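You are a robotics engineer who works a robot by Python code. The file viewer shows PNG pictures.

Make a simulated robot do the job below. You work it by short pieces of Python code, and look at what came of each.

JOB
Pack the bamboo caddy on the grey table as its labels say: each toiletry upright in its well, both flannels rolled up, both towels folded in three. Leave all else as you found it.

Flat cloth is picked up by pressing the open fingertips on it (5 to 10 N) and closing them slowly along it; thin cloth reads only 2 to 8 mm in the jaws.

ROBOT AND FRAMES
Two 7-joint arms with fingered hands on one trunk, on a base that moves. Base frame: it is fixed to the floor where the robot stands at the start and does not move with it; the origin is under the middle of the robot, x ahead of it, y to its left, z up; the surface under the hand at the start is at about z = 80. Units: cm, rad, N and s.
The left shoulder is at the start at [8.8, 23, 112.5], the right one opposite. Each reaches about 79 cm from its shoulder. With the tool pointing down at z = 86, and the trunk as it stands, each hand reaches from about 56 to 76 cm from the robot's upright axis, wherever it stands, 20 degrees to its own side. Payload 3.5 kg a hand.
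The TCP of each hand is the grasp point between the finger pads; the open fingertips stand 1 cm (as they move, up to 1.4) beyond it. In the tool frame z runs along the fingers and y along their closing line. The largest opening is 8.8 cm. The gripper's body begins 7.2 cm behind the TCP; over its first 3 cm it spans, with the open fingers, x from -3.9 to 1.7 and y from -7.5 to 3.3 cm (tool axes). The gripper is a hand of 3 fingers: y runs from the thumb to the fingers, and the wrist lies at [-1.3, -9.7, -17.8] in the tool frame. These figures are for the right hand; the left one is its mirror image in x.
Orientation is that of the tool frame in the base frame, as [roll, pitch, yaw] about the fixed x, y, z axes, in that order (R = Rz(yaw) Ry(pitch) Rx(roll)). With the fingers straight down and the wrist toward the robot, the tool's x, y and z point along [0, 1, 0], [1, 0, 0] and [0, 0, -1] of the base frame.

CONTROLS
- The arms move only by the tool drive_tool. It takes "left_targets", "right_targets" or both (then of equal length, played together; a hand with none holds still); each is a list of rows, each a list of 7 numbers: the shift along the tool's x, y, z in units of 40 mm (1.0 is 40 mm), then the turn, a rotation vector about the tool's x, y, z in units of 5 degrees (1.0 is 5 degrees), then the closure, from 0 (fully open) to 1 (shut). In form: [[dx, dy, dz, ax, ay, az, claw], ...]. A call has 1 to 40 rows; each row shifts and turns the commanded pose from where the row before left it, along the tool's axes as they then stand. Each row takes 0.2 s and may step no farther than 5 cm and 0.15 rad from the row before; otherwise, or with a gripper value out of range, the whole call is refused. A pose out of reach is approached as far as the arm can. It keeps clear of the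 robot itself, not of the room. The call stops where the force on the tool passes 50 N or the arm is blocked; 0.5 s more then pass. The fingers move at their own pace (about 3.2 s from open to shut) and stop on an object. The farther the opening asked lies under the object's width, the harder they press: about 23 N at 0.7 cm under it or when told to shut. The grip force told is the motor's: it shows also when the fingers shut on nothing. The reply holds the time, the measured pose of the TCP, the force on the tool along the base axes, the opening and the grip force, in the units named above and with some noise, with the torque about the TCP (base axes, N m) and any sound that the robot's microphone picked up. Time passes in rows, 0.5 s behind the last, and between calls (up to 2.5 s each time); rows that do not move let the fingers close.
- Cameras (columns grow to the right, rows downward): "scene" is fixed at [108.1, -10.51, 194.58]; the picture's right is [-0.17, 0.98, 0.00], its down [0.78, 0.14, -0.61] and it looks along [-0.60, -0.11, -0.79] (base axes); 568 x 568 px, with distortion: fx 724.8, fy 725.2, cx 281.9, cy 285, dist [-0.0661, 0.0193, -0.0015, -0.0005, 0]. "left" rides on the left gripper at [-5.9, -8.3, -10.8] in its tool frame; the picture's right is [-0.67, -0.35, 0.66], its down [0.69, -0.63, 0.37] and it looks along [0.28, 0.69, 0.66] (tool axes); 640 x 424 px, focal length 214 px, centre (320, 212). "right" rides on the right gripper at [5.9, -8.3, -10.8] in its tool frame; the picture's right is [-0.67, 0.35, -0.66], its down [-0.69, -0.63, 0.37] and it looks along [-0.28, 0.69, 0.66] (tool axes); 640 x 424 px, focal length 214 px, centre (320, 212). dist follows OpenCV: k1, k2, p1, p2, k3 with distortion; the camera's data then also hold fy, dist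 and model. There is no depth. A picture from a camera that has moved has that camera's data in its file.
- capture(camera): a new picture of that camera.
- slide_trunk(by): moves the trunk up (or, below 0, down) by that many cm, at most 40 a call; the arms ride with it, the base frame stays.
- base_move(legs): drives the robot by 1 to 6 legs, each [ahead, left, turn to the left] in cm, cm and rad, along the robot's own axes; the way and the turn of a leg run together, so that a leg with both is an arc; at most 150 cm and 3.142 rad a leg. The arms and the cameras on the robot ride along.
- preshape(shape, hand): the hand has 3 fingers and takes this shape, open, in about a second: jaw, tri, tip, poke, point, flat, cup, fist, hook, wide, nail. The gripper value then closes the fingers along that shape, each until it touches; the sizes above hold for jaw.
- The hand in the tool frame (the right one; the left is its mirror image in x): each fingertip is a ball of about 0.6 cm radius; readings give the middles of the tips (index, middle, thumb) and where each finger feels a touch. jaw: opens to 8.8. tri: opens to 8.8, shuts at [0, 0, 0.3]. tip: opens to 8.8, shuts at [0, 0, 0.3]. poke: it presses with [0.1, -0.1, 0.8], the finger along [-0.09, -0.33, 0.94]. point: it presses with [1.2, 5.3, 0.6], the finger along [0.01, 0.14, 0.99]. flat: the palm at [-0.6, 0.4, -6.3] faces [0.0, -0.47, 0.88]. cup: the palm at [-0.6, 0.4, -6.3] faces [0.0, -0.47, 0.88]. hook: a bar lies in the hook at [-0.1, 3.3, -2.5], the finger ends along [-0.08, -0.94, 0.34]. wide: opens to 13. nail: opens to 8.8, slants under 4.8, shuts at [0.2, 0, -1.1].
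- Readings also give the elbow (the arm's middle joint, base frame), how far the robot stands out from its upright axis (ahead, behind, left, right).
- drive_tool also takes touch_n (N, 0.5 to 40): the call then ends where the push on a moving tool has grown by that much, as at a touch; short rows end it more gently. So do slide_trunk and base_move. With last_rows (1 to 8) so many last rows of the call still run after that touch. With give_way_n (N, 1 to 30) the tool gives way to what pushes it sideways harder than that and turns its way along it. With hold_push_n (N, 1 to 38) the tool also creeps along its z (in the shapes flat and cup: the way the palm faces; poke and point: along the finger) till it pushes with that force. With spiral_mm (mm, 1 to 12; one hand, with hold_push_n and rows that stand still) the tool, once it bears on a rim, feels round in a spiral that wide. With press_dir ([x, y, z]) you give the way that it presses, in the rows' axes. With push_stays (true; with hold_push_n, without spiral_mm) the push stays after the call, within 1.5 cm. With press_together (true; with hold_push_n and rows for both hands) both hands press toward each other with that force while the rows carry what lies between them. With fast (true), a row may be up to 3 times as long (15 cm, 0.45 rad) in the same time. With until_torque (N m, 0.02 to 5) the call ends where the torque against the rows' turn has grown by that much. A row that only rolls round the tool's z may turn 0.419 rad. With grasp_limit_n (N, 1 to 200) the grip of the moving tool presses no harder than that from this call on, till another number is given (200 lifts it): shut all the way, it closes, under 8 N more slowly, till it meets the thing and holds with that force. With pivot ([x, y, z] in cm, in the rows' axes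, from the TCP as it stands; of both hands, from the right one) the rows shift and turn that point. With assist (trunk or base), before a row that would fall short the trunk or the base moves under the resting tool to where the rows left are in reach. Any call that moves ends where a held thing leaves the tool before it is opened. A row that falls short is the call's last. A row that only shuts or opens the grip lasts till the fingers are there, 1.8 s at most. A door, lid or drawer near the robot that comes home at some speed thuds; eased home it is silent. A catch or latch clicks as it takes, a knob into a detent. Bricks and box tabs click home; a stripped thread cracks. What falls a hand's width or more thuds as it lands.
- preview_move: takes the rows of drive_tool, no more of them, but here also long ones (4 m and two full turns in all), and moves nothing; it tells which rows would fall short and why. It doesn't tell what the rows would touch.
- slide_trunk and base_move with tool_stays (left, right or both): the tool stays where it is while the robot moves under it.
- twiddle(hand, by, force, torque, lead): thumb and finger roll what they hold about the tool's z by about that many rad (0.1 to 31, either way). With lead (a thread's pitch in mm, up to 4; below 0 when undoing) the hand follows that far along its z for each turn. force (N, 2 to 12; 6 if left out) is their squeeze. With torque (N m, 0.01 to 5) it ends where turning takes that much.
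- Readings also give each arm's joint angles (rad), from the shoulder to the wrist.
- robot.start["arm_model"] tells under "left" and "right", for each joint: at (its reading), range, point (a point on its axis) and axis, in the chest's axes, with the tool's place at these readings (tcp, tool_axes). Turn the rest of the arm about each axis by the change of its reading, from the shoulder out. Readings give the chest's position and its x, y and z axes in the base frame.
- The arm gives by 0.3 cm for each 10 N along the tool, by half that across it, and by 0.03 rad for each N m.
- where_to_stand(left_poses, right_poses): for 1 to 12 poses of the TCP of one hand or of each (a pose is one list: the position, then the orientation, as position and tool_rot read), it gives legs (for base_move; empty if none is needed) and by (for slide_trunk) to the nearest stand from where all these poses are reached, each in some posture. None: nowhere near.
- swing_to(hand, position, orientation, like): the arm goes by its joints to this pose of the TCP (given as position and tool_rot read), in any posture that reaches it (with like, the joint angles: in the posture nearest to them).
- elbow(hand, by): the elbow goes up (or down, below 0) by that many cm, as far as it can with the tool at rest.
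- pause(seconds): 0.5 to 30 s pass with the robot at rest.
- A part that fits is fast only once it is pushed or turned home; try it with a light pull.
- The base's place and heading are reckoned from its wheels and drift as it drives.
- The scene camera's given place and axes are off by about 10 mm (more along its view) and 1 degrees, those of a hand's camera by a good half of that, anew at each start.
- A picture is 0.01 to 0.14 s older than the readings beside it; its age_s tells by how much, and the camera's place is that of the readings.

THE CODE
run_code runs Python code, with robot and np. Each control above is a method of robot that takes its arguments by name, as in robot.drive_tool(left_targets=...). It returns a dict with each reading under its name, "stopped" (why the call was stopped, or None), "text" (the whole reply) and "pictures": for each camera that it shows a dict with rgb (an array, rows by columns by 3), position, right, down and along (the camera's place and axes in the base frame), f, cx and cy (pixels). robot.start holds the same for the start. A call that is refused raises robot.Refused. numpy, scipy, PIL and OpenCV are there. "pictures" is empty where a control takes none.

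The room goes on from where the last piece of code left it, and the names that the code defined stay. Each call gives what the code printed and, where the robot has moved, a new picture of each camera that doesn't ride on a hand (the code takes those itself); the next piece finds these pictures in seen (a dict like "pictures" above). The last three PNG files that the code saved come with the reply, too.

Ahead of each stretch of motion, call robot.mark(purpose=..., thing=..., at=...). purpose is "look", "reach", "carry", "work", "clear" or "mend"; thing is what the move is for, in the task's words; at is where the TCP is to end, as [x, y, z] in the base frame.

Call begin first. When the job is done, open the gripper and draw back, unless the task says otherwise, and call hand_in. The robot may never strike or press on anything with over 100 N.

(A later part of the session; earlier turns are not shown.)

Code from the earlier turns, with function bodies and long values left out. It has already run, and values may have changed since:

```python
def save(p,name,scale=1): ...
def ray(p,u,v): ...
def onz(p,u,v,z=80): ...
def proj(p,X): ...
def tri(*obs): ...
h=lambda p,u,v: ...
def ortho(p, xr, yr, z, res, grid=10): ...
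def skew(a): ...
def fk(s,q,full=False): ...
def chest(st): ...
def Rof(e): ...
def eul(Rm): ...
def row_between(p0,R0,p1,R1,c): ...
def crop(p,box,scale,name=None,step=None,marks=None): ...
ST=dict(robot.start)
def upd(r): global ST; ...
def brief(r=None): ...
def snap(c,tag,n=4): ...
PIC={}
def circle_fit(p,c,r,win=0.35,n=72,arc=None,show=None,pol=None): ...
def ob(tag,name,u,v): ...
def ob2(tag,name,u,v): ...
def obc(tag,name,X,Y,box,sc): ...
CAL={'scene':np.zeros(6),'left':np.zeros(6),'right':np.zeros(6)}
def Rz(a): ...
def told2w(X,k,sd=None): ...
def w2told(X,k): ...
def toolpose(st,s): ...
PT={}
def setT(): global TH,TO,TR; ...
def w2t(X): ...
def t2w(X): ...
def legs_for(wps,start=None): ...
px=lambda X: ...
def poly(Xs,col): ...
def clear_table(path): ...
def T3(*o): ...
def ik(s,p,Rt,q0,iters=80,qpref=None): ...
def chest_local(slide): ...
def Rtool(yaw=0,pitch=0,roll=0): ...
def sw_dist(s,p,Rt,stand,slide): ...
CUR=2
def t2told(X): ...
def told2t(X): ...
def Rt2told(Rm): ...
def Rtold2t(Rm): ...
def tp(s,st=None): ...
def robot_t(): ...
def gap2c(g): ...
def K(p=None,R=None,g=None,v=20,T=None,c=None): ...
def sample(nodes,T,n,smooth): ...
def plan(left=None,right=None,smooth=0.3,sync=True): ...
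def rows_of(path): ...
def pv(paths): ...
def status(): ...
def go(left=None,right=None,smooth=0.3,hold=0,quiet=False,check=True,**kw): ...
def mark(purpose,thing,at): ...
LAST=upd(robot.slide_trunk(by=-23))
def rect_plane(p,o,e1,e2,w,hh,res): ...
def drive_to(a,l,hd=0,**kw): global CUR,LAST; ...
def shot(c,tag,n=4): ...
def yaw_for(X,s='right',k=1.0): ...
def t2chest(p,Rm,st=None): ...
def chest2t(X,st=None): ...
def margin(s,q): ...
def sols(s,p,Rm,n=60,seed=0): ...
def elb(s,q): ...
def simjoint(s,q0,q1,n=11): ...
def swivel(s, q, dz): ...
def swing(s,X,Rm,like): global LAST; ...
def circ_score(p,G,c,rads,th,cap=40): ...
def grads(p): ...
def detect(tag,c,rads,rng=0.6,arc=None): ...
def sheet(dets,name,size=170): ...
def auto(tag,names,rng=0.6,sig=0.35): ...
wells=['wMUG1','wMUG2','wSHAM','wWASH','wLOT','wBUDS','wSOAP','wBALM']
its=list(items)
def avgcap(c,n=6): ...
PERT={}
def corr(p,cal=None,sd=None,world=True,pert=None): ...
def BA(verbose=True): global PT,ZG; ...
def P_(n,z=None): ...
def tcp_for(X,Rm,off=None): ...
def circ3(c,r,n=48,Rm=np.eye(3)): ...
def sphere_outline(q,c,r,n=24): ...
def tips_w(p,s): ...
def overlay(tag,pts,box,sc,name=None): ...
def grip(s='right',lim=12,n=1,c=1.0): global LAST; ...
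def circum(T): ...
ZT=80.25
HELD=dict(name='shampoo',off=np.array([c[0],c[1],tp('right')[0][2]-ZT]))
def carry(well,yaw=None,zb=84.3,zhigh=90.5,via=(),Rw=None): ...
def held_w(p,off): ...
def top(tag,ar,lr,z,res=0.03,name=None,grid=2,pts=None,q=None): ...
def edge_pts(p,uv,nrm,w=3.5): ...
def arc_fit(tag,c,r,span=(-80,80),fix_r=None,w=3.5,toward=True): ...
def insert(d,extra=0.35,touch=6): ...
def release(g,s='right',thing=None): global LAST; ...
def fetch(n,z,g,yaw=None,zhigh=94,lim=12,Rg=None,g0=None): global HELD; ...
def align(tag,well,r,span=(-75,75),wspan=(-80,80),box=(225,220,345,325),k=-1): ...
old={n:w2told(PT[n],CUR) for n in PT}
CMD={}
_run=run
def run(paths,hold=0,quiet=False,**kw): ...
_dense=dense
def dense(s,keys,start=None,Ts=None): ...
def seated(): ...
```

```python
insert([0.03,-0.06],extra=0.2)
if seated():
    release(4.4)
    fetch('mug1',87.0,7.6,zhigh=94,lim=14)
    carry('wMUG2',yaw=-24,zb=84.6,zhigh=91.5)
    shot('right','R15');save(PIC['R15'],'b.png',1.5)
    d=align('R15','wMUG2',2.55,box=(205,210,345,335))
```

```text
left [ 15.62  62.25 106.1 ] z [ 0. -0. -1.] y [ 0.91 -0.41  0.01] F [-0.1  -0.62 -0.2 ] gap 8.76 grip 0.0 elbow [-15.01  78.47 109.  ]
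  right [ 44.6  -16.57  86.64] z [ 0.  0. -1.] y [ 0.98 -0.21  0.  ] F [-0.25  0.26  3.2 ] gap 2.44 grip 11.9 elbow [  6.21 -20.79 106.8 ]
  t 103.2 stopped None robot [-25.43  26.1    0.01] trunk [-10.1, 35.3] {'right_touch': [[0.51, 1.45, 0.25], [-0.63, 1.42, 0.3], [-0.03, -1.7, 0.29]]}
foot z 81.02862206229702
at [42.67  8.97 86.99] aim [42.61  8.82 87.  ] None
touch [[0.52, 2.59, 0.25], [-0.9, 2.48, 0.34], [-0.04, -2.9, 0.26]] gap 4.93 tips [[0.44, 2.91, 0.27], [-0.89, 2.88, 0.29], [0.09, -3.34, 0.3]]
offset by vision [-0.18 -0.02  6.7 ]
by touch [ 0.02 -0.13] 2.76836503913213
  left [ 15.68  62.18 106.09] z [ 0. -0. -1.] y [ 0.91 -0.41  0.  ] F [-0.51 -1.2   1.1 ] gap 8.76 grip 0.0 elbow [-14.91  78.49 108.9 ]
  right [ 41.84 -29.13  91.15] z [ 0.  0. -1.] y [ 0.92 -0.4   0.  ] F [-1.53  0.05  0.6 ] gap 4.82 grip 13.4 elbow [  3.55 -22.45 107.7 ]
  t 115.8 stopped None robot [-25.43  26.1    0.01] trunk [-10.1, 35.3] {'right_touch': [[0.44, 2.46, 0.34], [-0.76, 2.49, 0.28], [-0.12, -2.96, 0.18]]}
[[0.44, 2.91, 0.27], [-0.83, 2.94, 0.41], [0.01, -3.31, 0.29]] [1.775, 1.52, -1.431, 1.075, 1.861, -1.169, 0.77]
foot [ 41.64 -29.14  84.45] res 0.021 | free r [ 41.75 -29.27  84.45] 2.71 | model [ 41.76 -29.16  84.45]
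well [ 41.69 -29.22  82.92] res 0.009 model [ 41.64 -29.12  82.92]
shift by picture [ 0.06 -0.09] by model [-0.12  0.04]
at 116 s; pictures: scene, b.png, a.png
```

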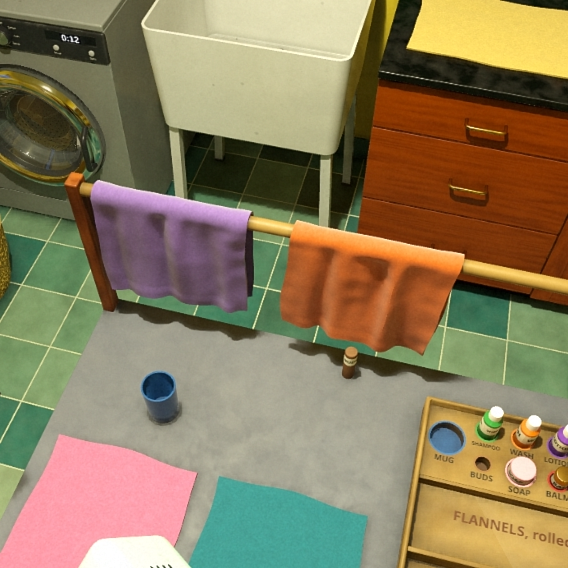

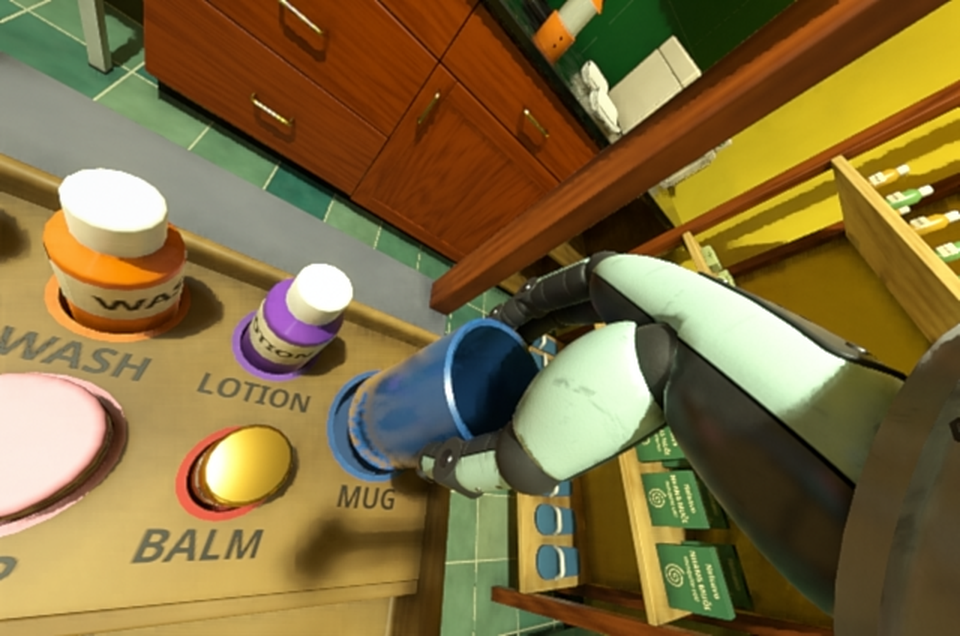

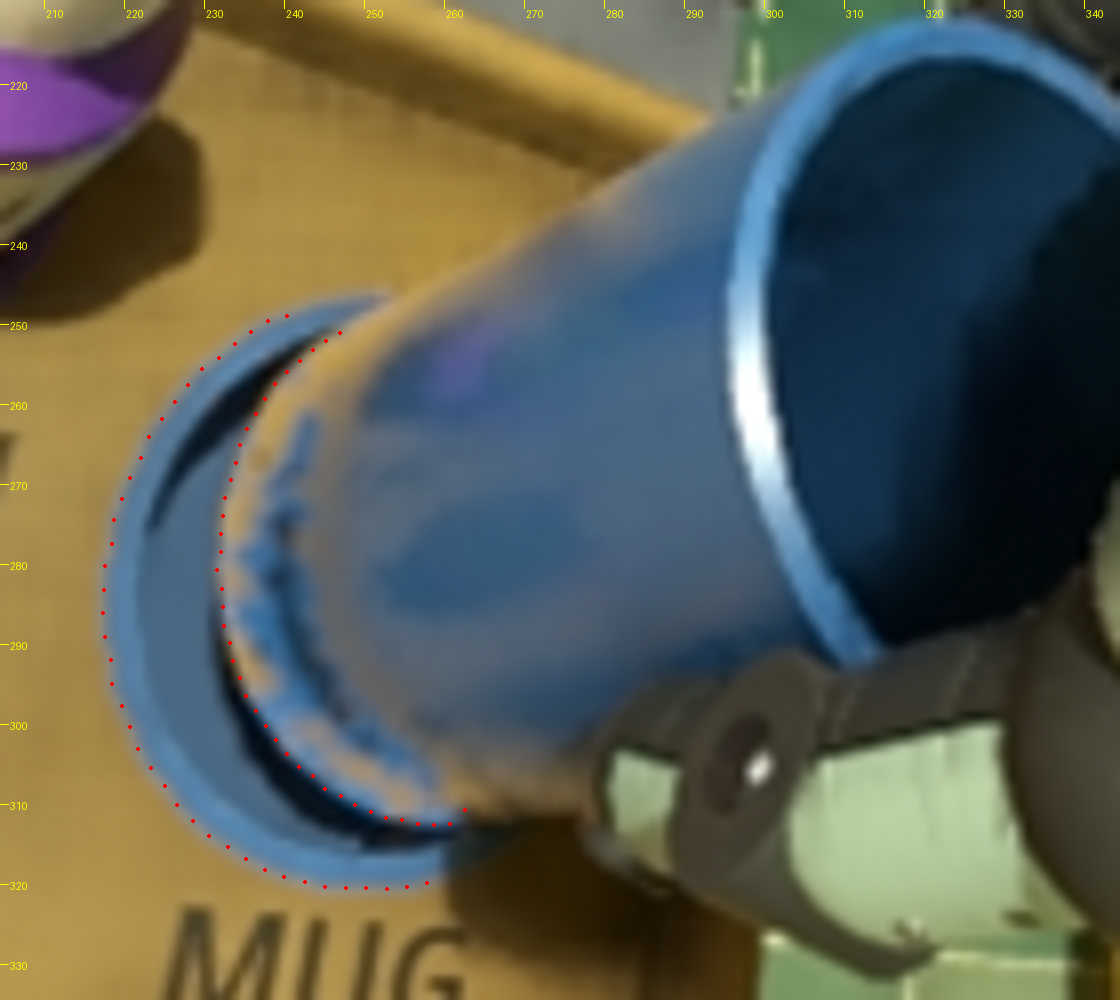

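```python
insert([-0.02,-0.02],extra=0.2)
assert seated()
release(6.9)
Rb=Rz(np.radians(-12))@Rtool(90,35)
Gb=P_('buds',86.1);Tb=Gb-Rb@[-0.17,0,0.3];pre=Tb-Rb@[0,0,1.]*1.5-np.array([3.5,0,-0.5])
p,Rm=tp('right')
ks=[K(p+[0,0,5],Rm,v=14),K(p+[-1.5,2,7.5],Rm,g=4.4,v=16),K([39,0,95],Rz(np.radians(-12))@Rtool(62,22),v=20),K([42,14,91],Rb,v=20),K(pre,Rb,v=12)]
pth=plan(right=ks,smooth=0.5);print(pv(pth)['text']);print(Tb,pre)
mark('reach','buds',Tb)
go(right=ks,smooth=0.5,hold=1);print(ST['right_joint angles'])
shot('right','R16');save(PIC['R16'],'a.png',2);shot('left','L16');save(PIC['L16'],'b.png',2)
```

```text
left [ 15.64  62.25 106.08] z [ 0. -0. -1.] y [ 0.91 -0.41  0.  ] F [-0.67 -0.82  1.2 ] gap 8.76 grip 0.1 elbow [-14.91  78.49 108.9 ]
  right [ 41.77 -29.05  87.73] z [ 0.01  0.   -1.  ] y [ 0.92 -0.4   0.01] F [1.22 0.61 1.4 ] gap 4.82 grip 13.7 elbow [  3.38 -22.68 106.7 ]
  t 117.9 stopped None robot [-25.43  26.1    0.01] trunk [-10.1, 35.3] {'right_touch': [[0.46, 2.44, 0.32], [-0.96, 2.52, 0.27], [-0.04, -3.07, 0.21]]}
foot z 81.02822244026244
every row is in reach
right fingertips at the last pose, as now bent (base frame): [[40.8, -5.4, 87.6], [39.7, -5.0, 88.4], [43.4, 2.4, 87.8]]
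[50.75 14.6  86.25] [46.41 14.78 87.98]
  left [ 15.68  62.31 106.02] z [ 0. -0. -1.] y [ 0.91 -0.41  0.  ] F [-0.11 -1.74  1.7 ] gap 8.76 grip 0.0 elbow [-14.91  78.49 108.8 ]
  right [46.48 14.68 88.1 ] z [ 0.56 -0.12 -0.82] y [0.21 0.98 0.  ] F [-0.68  2.22 -1.6 ] gap 4.37 grip 0.0 elbow [ 13.92 -12.4  104.4 ]
  t 125.0 stopped None robot [-25.43  26.1    0.01] trunk [-10.1, 35.3] {}
[1.799, 1.026, -1.328, 1.47, 1.724, -0.796, -0.443]
at 125 s; pictures: scene, a.png, b.png
```

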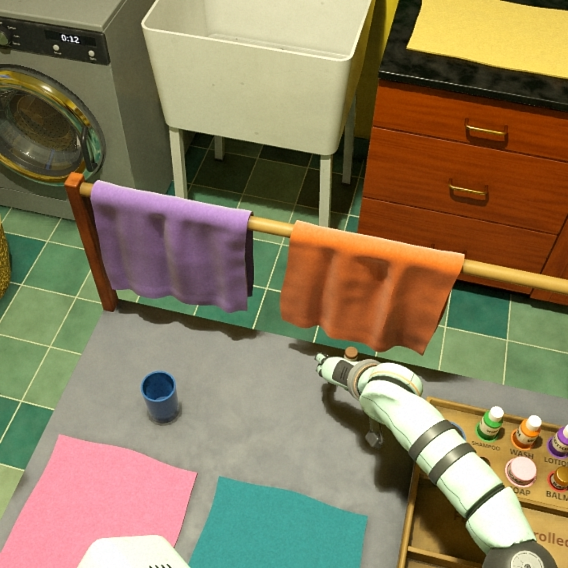

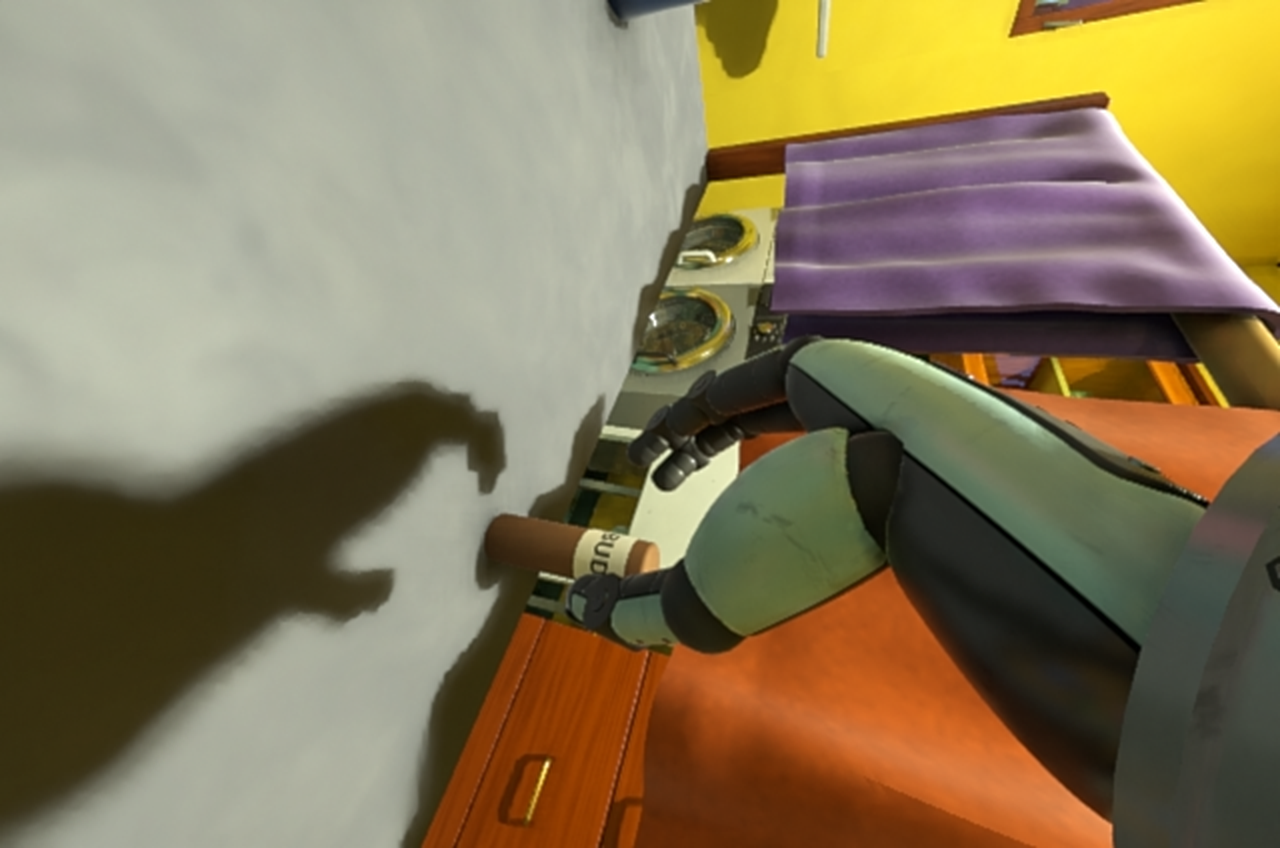

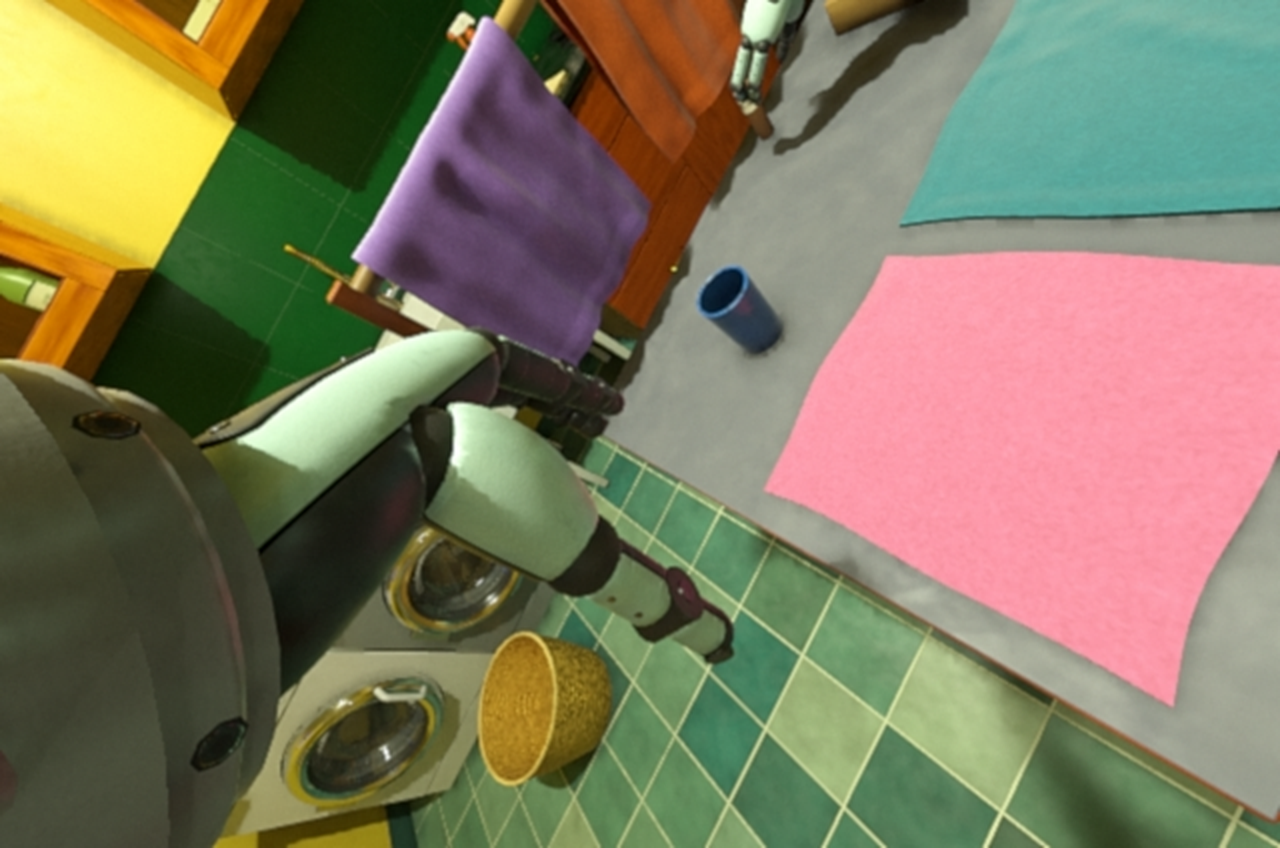

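```python
c=PT['buds'];overlay('R16',[circ3([c[0],c[1],z],1.05,32) for z in(c[2],80.3)],(230,240,350,310),9,'a.png')
c2,r_,res,E=arc_fit('R16',np.r_[c[:2],80.3],1.05,(-70,70),1.05,3);print(w2t(c2),P_('buds'),res,w2t(corr(PIC['R16'])['position']))
```

```text
[51.05 14.48 80.3 ] [51.06 14.54 87.79] 0.019431981293895895 [34.36  9.32 93.09]
at 125 s; pictures: a.png
```

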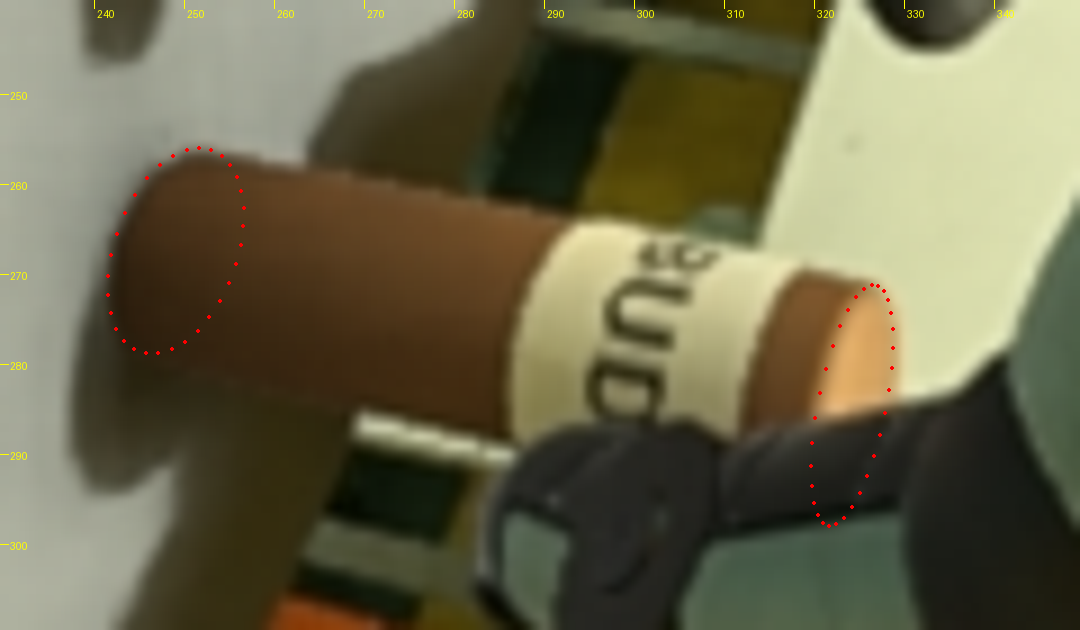

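```python
Tb=Tb+[0,-0.04,0]
mark('reach','buds',Tb)
go(right=[K(Tb+[-1.2,0.2,0.3],Rb,g=3.9,v=9),K(Tb,Rb,v=5)],smooth=0.2,quiet=True)
grip(lim=9);print(tp('right')[0],Tb,LAST.get('right_touch'),ST['right_finger_gap'],ST['right_fingertips'])
p,Rm=tp('right');HELD=dict(name='buds',off=Rm.T@(P_('buds',ZT)+[0,-0.04,0]-p));print(HELD)
shot('right','R17',2)
assert ST['right_finger_gap']>1.0
o=Rm@HELD['off'];W=P_('wBUDS',84.4)
mark('carry','buds',W-o)
go(right=[K(p+[-0.3,0,1.2],Rb,v=6),K(np.array([45,12,85])-o,Rb,v=14),K(np.array([39.5,4,87])-o,Rb,v=18),K(W+[0,2,2.6]-o,Rb,v=18),K(W+[0,0,1.5]-o,Rb,v=10),K(W-o,Rb,v=7)],smooth=0.4,hold=1)
print(ST['right_fingertips'])
shot('right','R18');save(PIC['R18'],'b.png',1.5)
d=align('R18','wBUDS',1.07,k=0,wspan=(-70,70),box=(205,200,345,300))
b=held_w(PIC['R17'],HELD['off']);overlay('R17',[circ3(b,1.07,24),circ3(b+[0,0,7.5],1.07,24)],(205,200,345,300),8,'c.png');
```

```text
[50.73 14.59 86.22] [50.75 14.56 86.25] [[0.37, 0.71, 0.43], [-0.79, 0.76, 0.19], [-0.07, -1.17, 0.29]] 1.57 [[0.61, 1.07, 0.22], [-0.99, 1.21, 0.32], [0.01, -1.65, 0.25]]
{'name': 'buds', 'off': array([ 3.13, -0.04,  5.09])}
  left [ 15.67  62.21 106.09] z [ 0. -0. -1.] y [ 0.91 -0.41  0.  ] F [ 0.26 -1.58  1.  ] gap 8.76 grip 0.0 elbow [-14.91  78.49 109.  ]
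  right [ 38.05 -10.38  90.43] z [ 0.56 -0.12 -0.82] y [ 0.21  0.98 -0.  ] F [-0.    0.61  0.1 ] gap 1.43 grip 9.2 elbow [ -1.2  -24.97 106.9 ]
  t 132.1 stopped None robot [-25.43  26.1    0.01] trunk [-10.1, 35.3] {'right_touch': [[0.42, 0.82, 0.38], [-0.8, 0.84, 0.24], [-0.11, -1.34, 0.26]]}
[[0.49, 1.04, 0.34], [-0.99, 1.21, 0.32], [0.07, -1.74, 0.34]]
foot [ 38.66 -10.55  84.46] res 0.015 | free r [ 38.58 -10.6   84.46] 0.98 | model [ 38.4  -10.51  84.46]
well [ 38.61 -10.33  82.94] res 0.006 model [ 38.41 -10.44  82.94]
shift by picture [-0.05  0.23] by model [0.01 0.07]
at 132 s; pictures: scene, b.png, a.png, c.png
```

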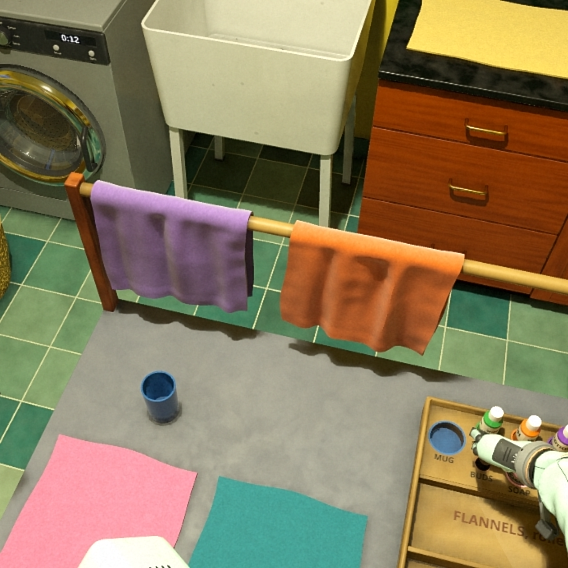

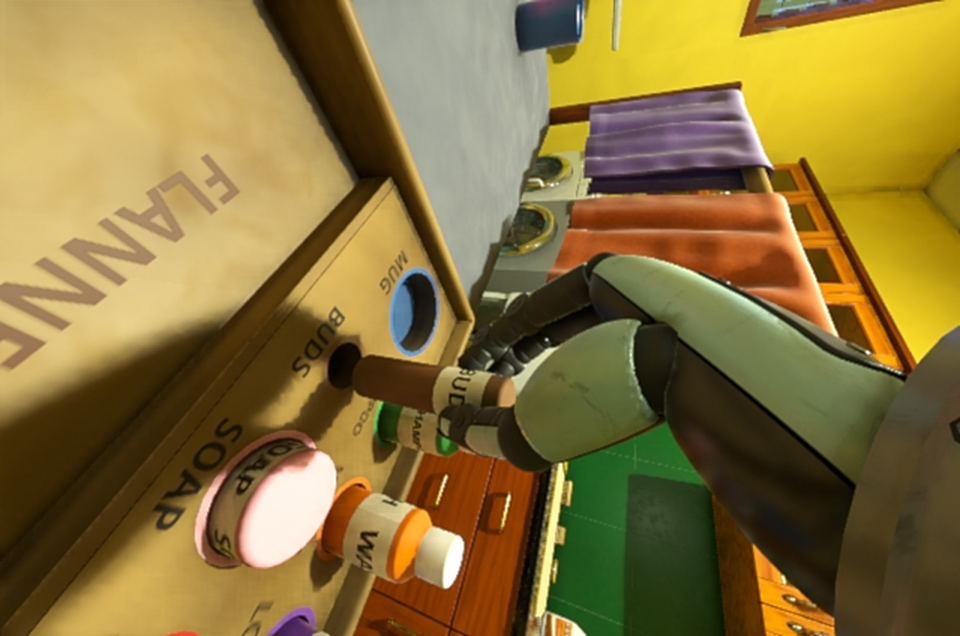

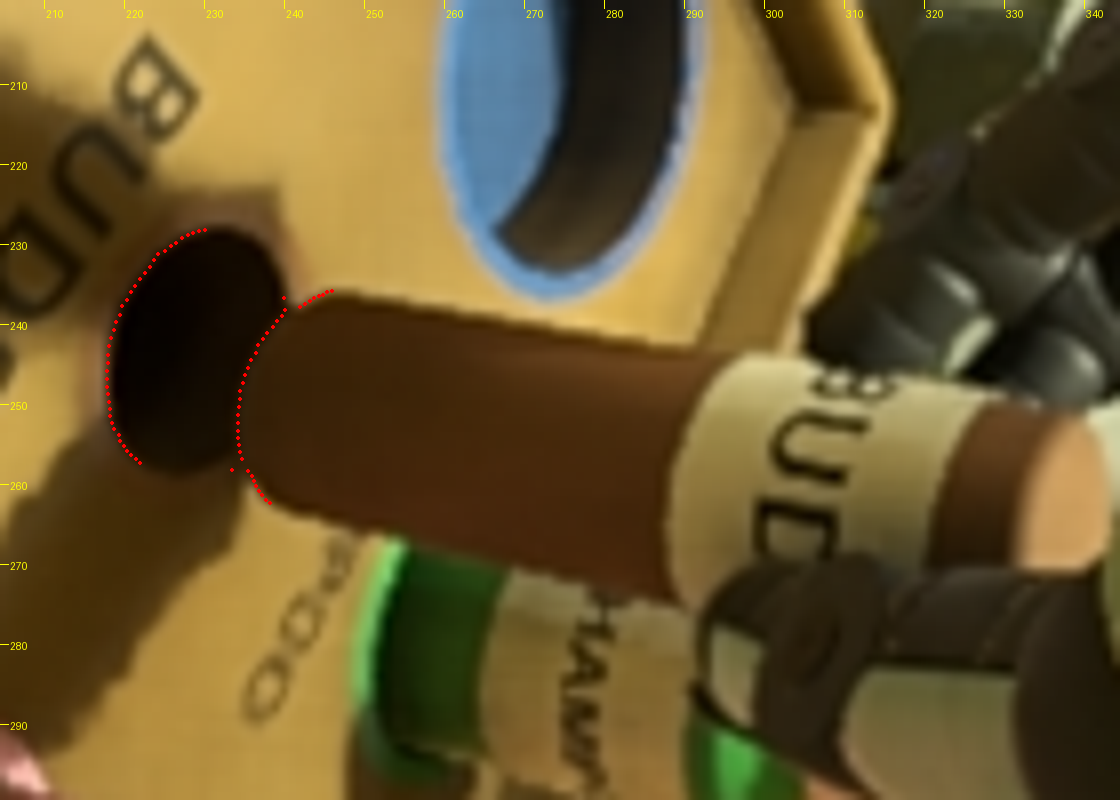

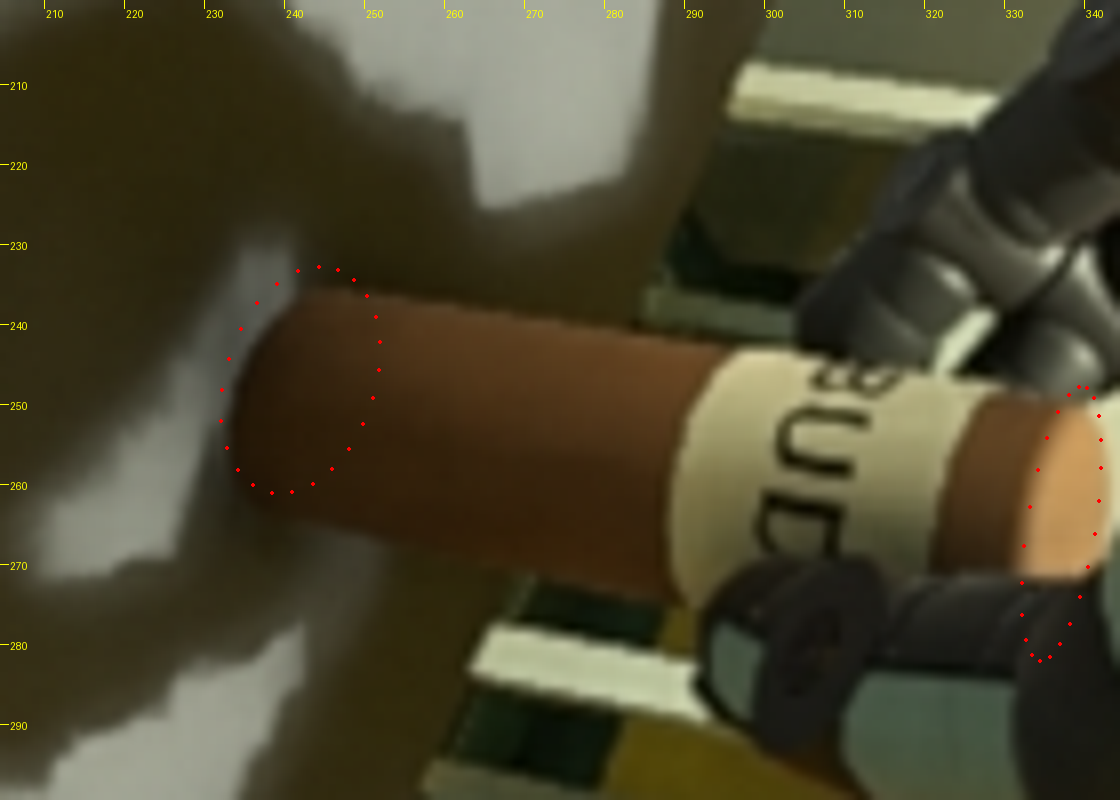

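```python
insert([-0.03,0.21],extra=0.2)
assert seated()
release(3.6)
p,Rm=tp('right');X=P_('mug2',87.0);Rg=Rtool(yaw_for(X));T=tcp_for(X,Rg,[-0.15,0,0])
mark('reach','mug',T)
go(right=[K(p+[-2.2,0.4,3.4],Rm,v=10),K(p+[-3,5,7],Rm,g=7.6,v=18),K(np.r_[T[:2]+[0,-3],94],Rg,v=23),K(np.r_[T[:2],91.5],Rg,v=14),K(T+[0,0,2],Rg,v=12),K(T,Rg,v=6)],smooth=0.4,quiet=True)
print(tp('right')[0],T);grip(lim=14);print(LAST.get('right_touch'),ST['right_finger_gap'])
p,Rm=tp('right');off=Rm.T@(P_('mug2',ZT)-p);c,r_=circum(LAST['right_touch']);print(off,c,r_);off[:2]=(2*off[:2]+c)/3;HELD=dict(name='mug',off=off)
carry('wMUG1',yaw=-3,zb=84.8,zhigh=89)
shot('right','R19');save(PIC['R19'],'b.png',1.5)
d=align('R19','wMUG1',2.62,box=(205,210,345,335))
```

```text
left [ 15.64  62.24 106.1 ] z [ 0. -0. -1.] y [ 0.91 -0.41  0.  ] F [ 0.28 -1.68  1.2 ] gap 8.76 grip 0.1 elbow [-14.91  78.49 109.  ]
  right [ 38.08 -10.07  86.97] z [ 0.56 -0.12 -0.82] y [ 0.21  0.98 -0.  ] F [-0.12  0.69  3.2 ] gap 1.43 grip 8.3 elbow [ -0.89 -25.02 105.8 ]
  t 134.0 stopped None robot [-25.43  26.1    0.01] trunk [-10.1, 35.3] {'right_touch': [[0.44, 0.86, 0.39], [-0.74, 0.71, 0.17], [-0.12, -1.33, 0.32]]}
foot z 81.00197314195826
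[35.45 44.05 87.09] [35.54 44.07 87.  ]
[[0.37, 2.65, 0.25], [-0.77, 2.47, 0.24], [0.09, -2.97, 0.29]] 5.04
[-0.2   0.09  6.81] [ 0.23 -0.16] 2.8134854330735535
  left [ 15.68  62.24 106.07] z [ 0. -0. -1.] y [ 0.91 -0.41  0.  ] F [-0.06 -1.43  1.6 ] gap 8.76 grip 0.1 elbow [-14.91  78.49 108.9 ]
  right [41.51 -4.07 91.72] z [-0.   -0.01 -1.  ] y [ 1.   -0.05 -0.  ] F [-0.33 -0.46  1.5 ] gap 4.93 grip 13.9 elbow [  6.67 -19.29 110.3 ]
  t 147.1 stopped None robot [-25.43  26.1    0.01] trunk [-10.1, 35.3] {'right_touch': [[0.5, 2.48, 0.29], [-0.77, 2.46, 0.36], [-0.03, -3.08, 0.27]]}
[[0.51, 2.9, 0.27], [-0.98, 2.82, 0.31], [-0.05, -3.44, 0.22]] [1.995, 1.391, -1.543, 1.607, 1.738, -1.234, 1.155]
foot [41.34 -4.02 84.91] res 0.011 | free r [41.42 -4.05 84.91] 2.69 | model [41.5  -4.17 84.91]
well [41.68 -4.16 82.91] res 0.006 model [41.57 -4.11 82.91]
shift by picture [ 0.34 -0.14] by model [0.07 0.07]
at 147 s; pictures: scene, b.png, a.png
```

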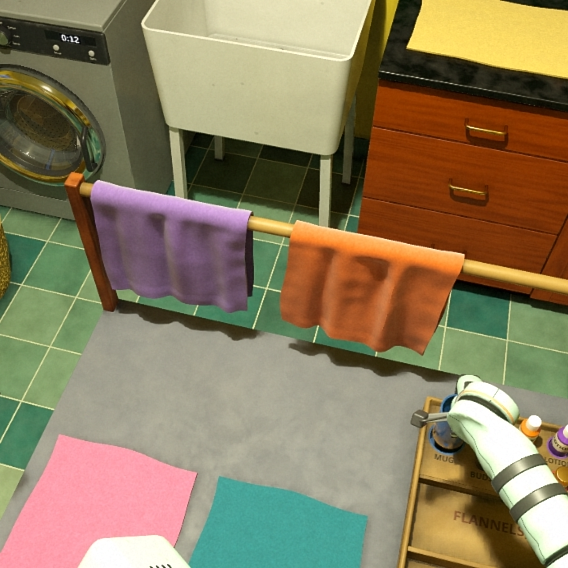

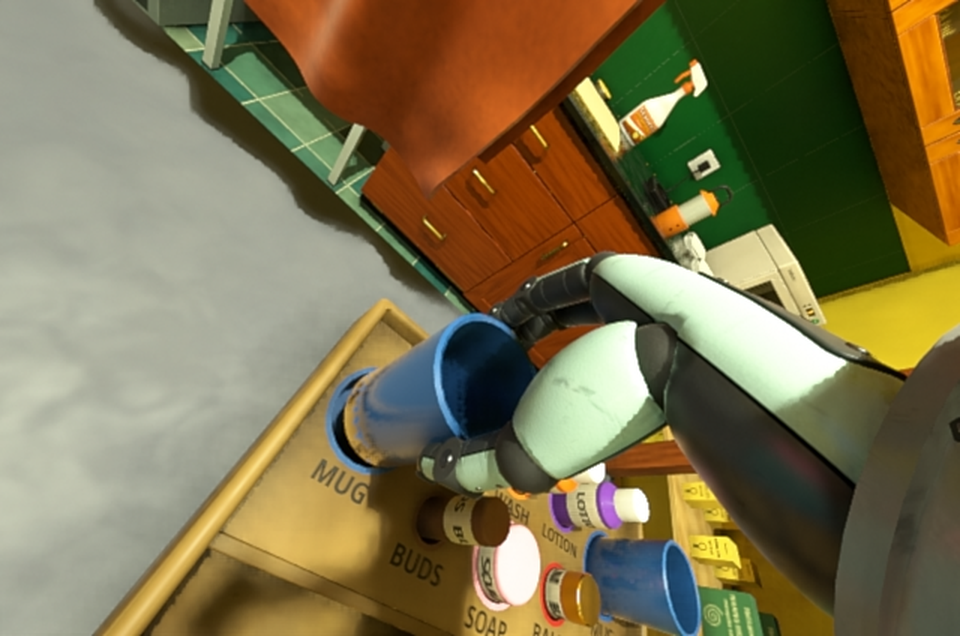

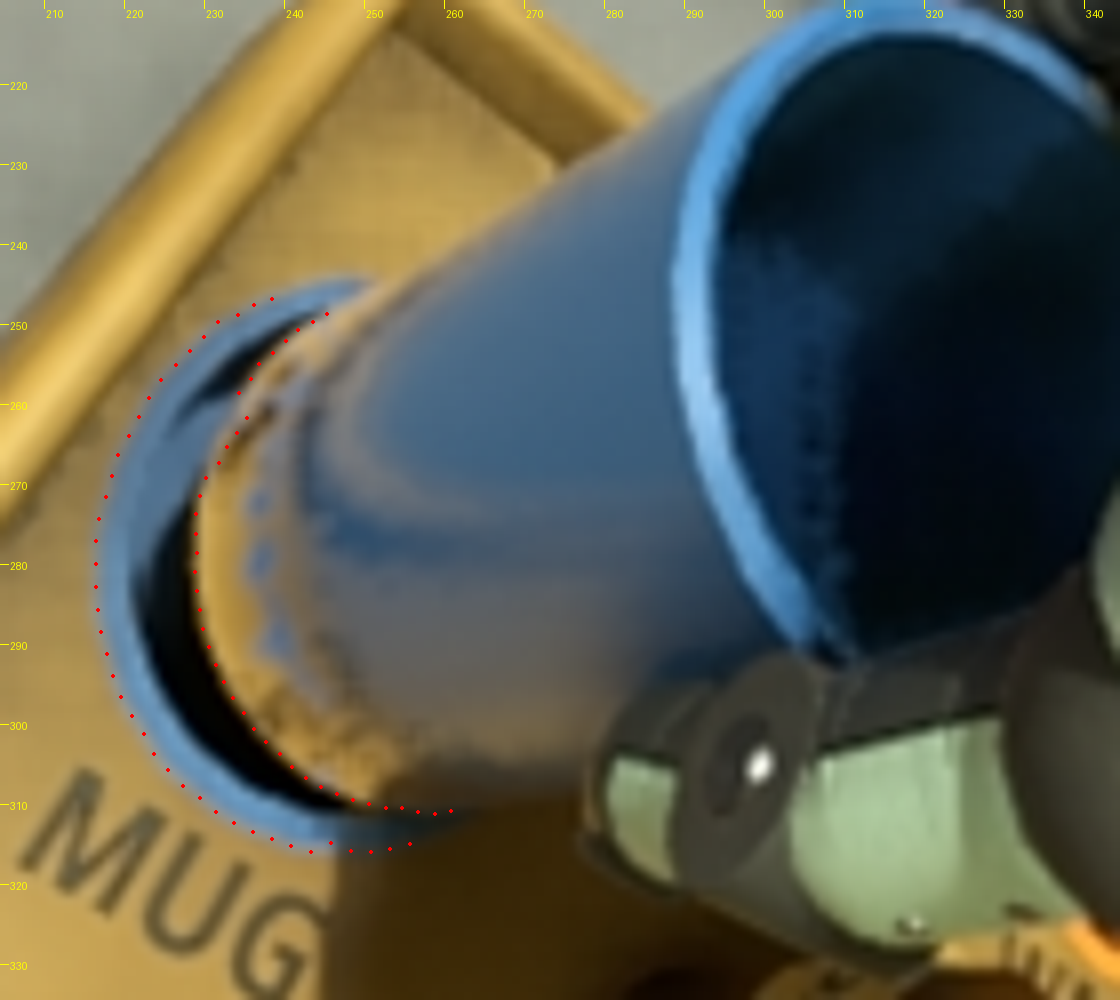

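```python
insert([0.24,-0.08],extra=0.2)
print(seated())
shot('right','R20',2);save(PIC['R20'],'a.png',1.5)
```

```text
left [ 15.65  62.27 106.08] z [ 0. -0. -1.] y [ 0.91 -0.41  0.01] F [ 0.08 -1.71  1.8 ] gap 8.76 grip 0.0 elbow [-14.91  78.49 109.  ]
  right [41.73 -4.1  87.79] z [-0.   -0.01 -1.  ] y [ 1.   -0.05 -0.  ] F [-1.83  1.82  2.8 ] gap 4.9 grip 14.2 elbow [  7.08 -19.32 109.3 ]
  t 149.4 stopped None robot [-25.43  26.1    0.01] trunk [-10.1, 35.3] {'right_touch': [[0.51, 2.55, 0.29], [-0.77, 2.37, 0.34], [0.03, -3.03, 0.31]]}
foot z 80.98143888754198
True
at 149 s; pictures: scene, a.png
```

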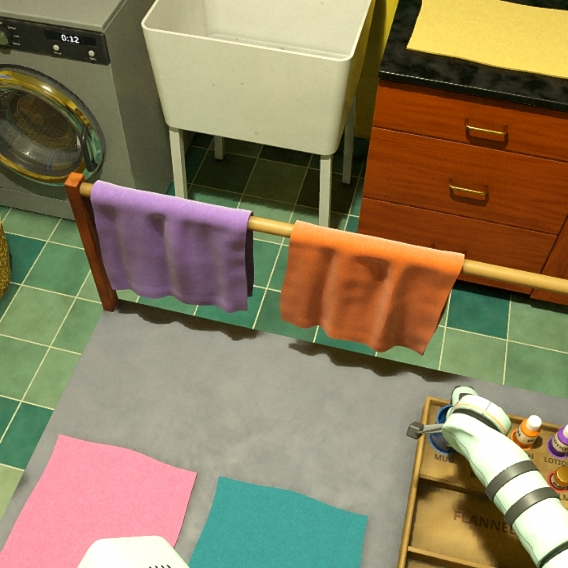

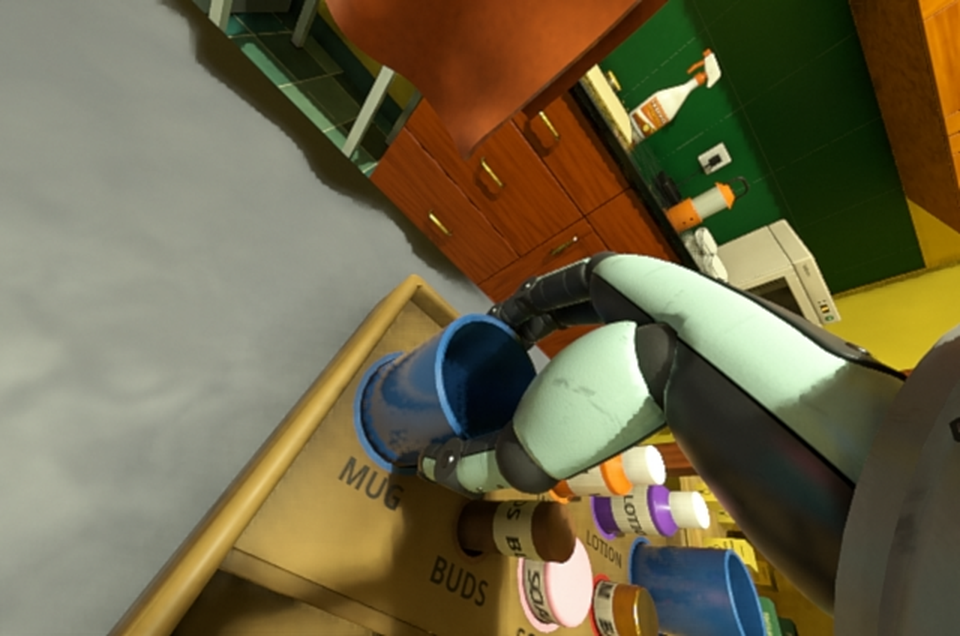

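```python
top('L5',(-3,30),(28,64),80.4,0.035,'a.png',5)
top('L3',(-3,30),(2,38),80.4,0.035,'b.png',5)
crop(PIC['R16'],(370,30,640,220),5,'c.png',20);
```

```text
at 149 s; pictures: a.png, b.png, c.png
```

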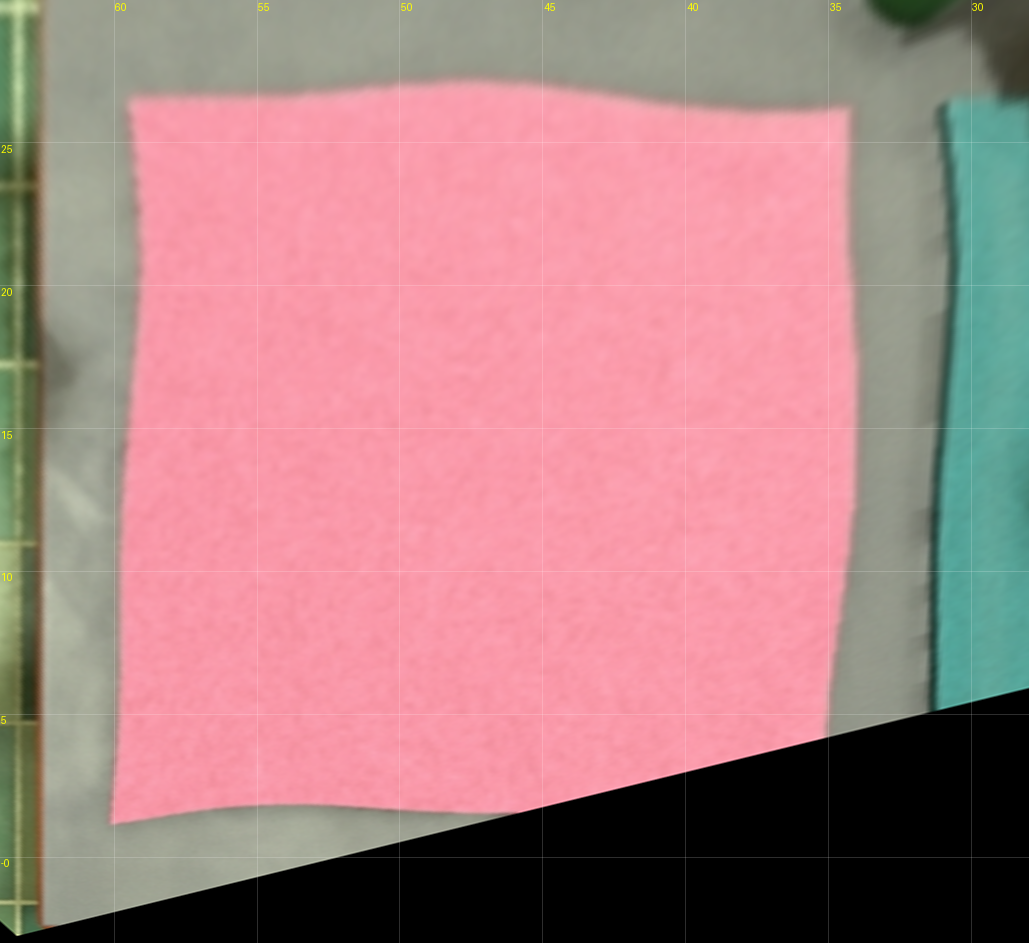

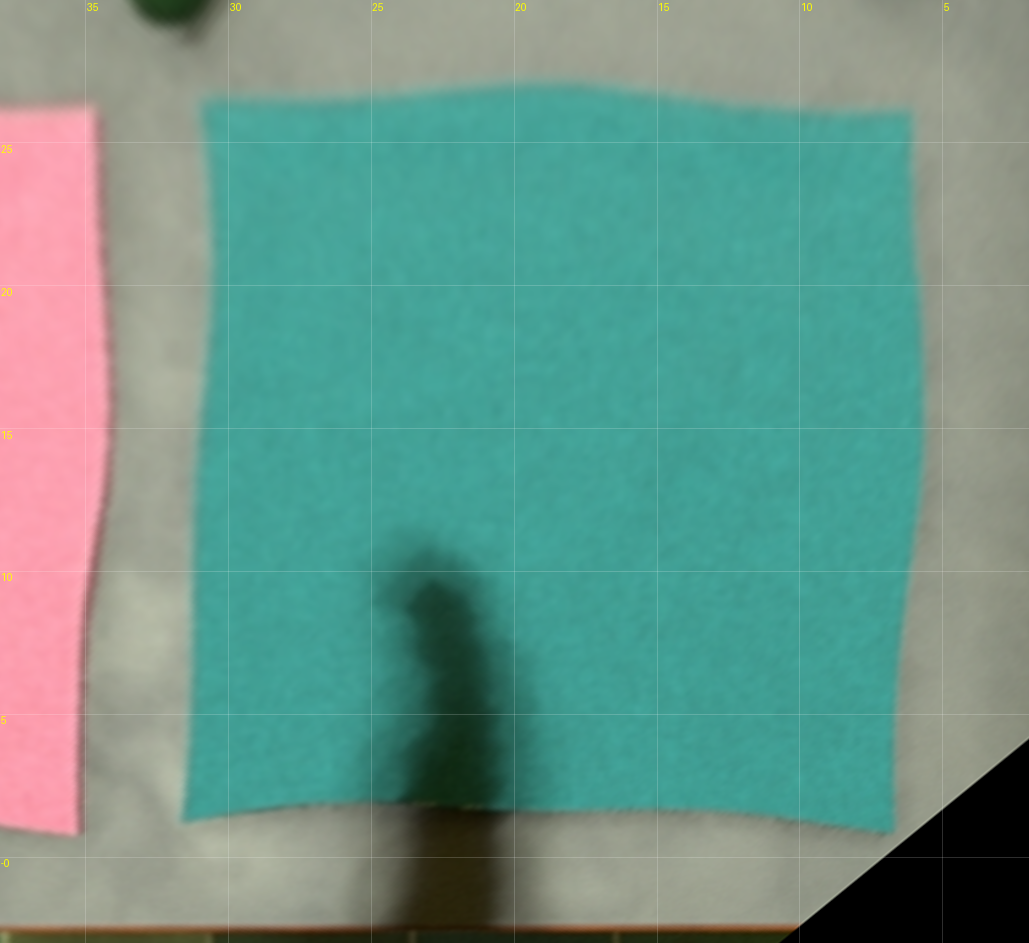

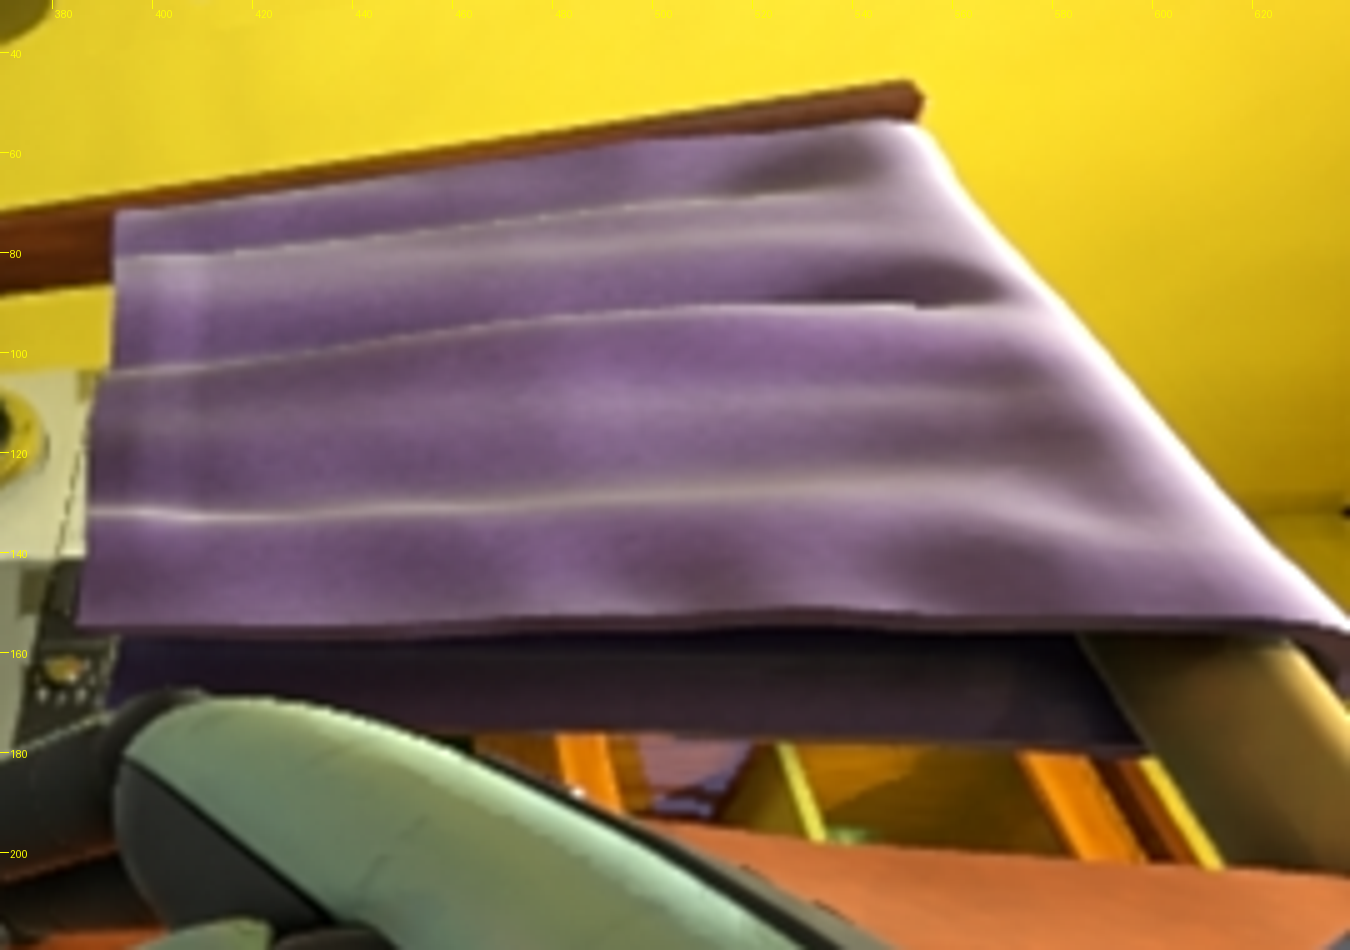

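```python
release(6.9)
p,Rm=tp('right')
mark('reach','teal flannel',[16,14,95])
go(right=[K(p+[0,0,4.5],Rm,v=12),K(p+[-4,2,8],Rm,v=18),K([20,14,95],Rtool(0),g=6.4,v=22)],left=[K(T=0.3),K([17,56,102],Rtool(-18),v=18),K([19,38,95],Rtool(0),g=6.4,v=22)],smooth=0.4,quiet=True)
LAST=upd(robot.slide_trunk(by=9))
drive_to(-33,18.7)
print(ST['chest position'],ST['left_joint angles'],ST['right_joint angles'])
shot('left','L21');shot('right','R21');save(PIC['L21'],'a.png',1.5);save(PIC['R21'],'b.png',1.5)
```

```text
[[-7.59, -7.36, -0.0076]]
  left [ 11.29  30.02 104.16] z [ 0.  0. -1.] y [ 1.   -0.01  0.  ] F [ 0.51 -0.62  0.3 ] gap 6.58 grip 0.0 elbow [ -3.81  59.46 126.6 ]
  right [ 12.07   6.03 104.09] z [ 0.    0.01 -1.  ] y [ 1.   -0.02  0.  ] F [0.11 1.74 1.1 ] gap 6.55 grip 0.1 elbow [ -4.21 -22.74 126.4 ]
  t 157.0 stopped None robot [-32.74  18.52  -0.01] trunk [-19.1, 26.4] {}
[117.15, -17.86, 111.18] [2.122, 1.213, -1.527, 2.311, 1.815, -1.613, 2.093] [2.117, 1.22, -1.538, 2.286, 1.805, -1.599, 2.077]
at 157 s; pictures: scene, a.png, b.png
```

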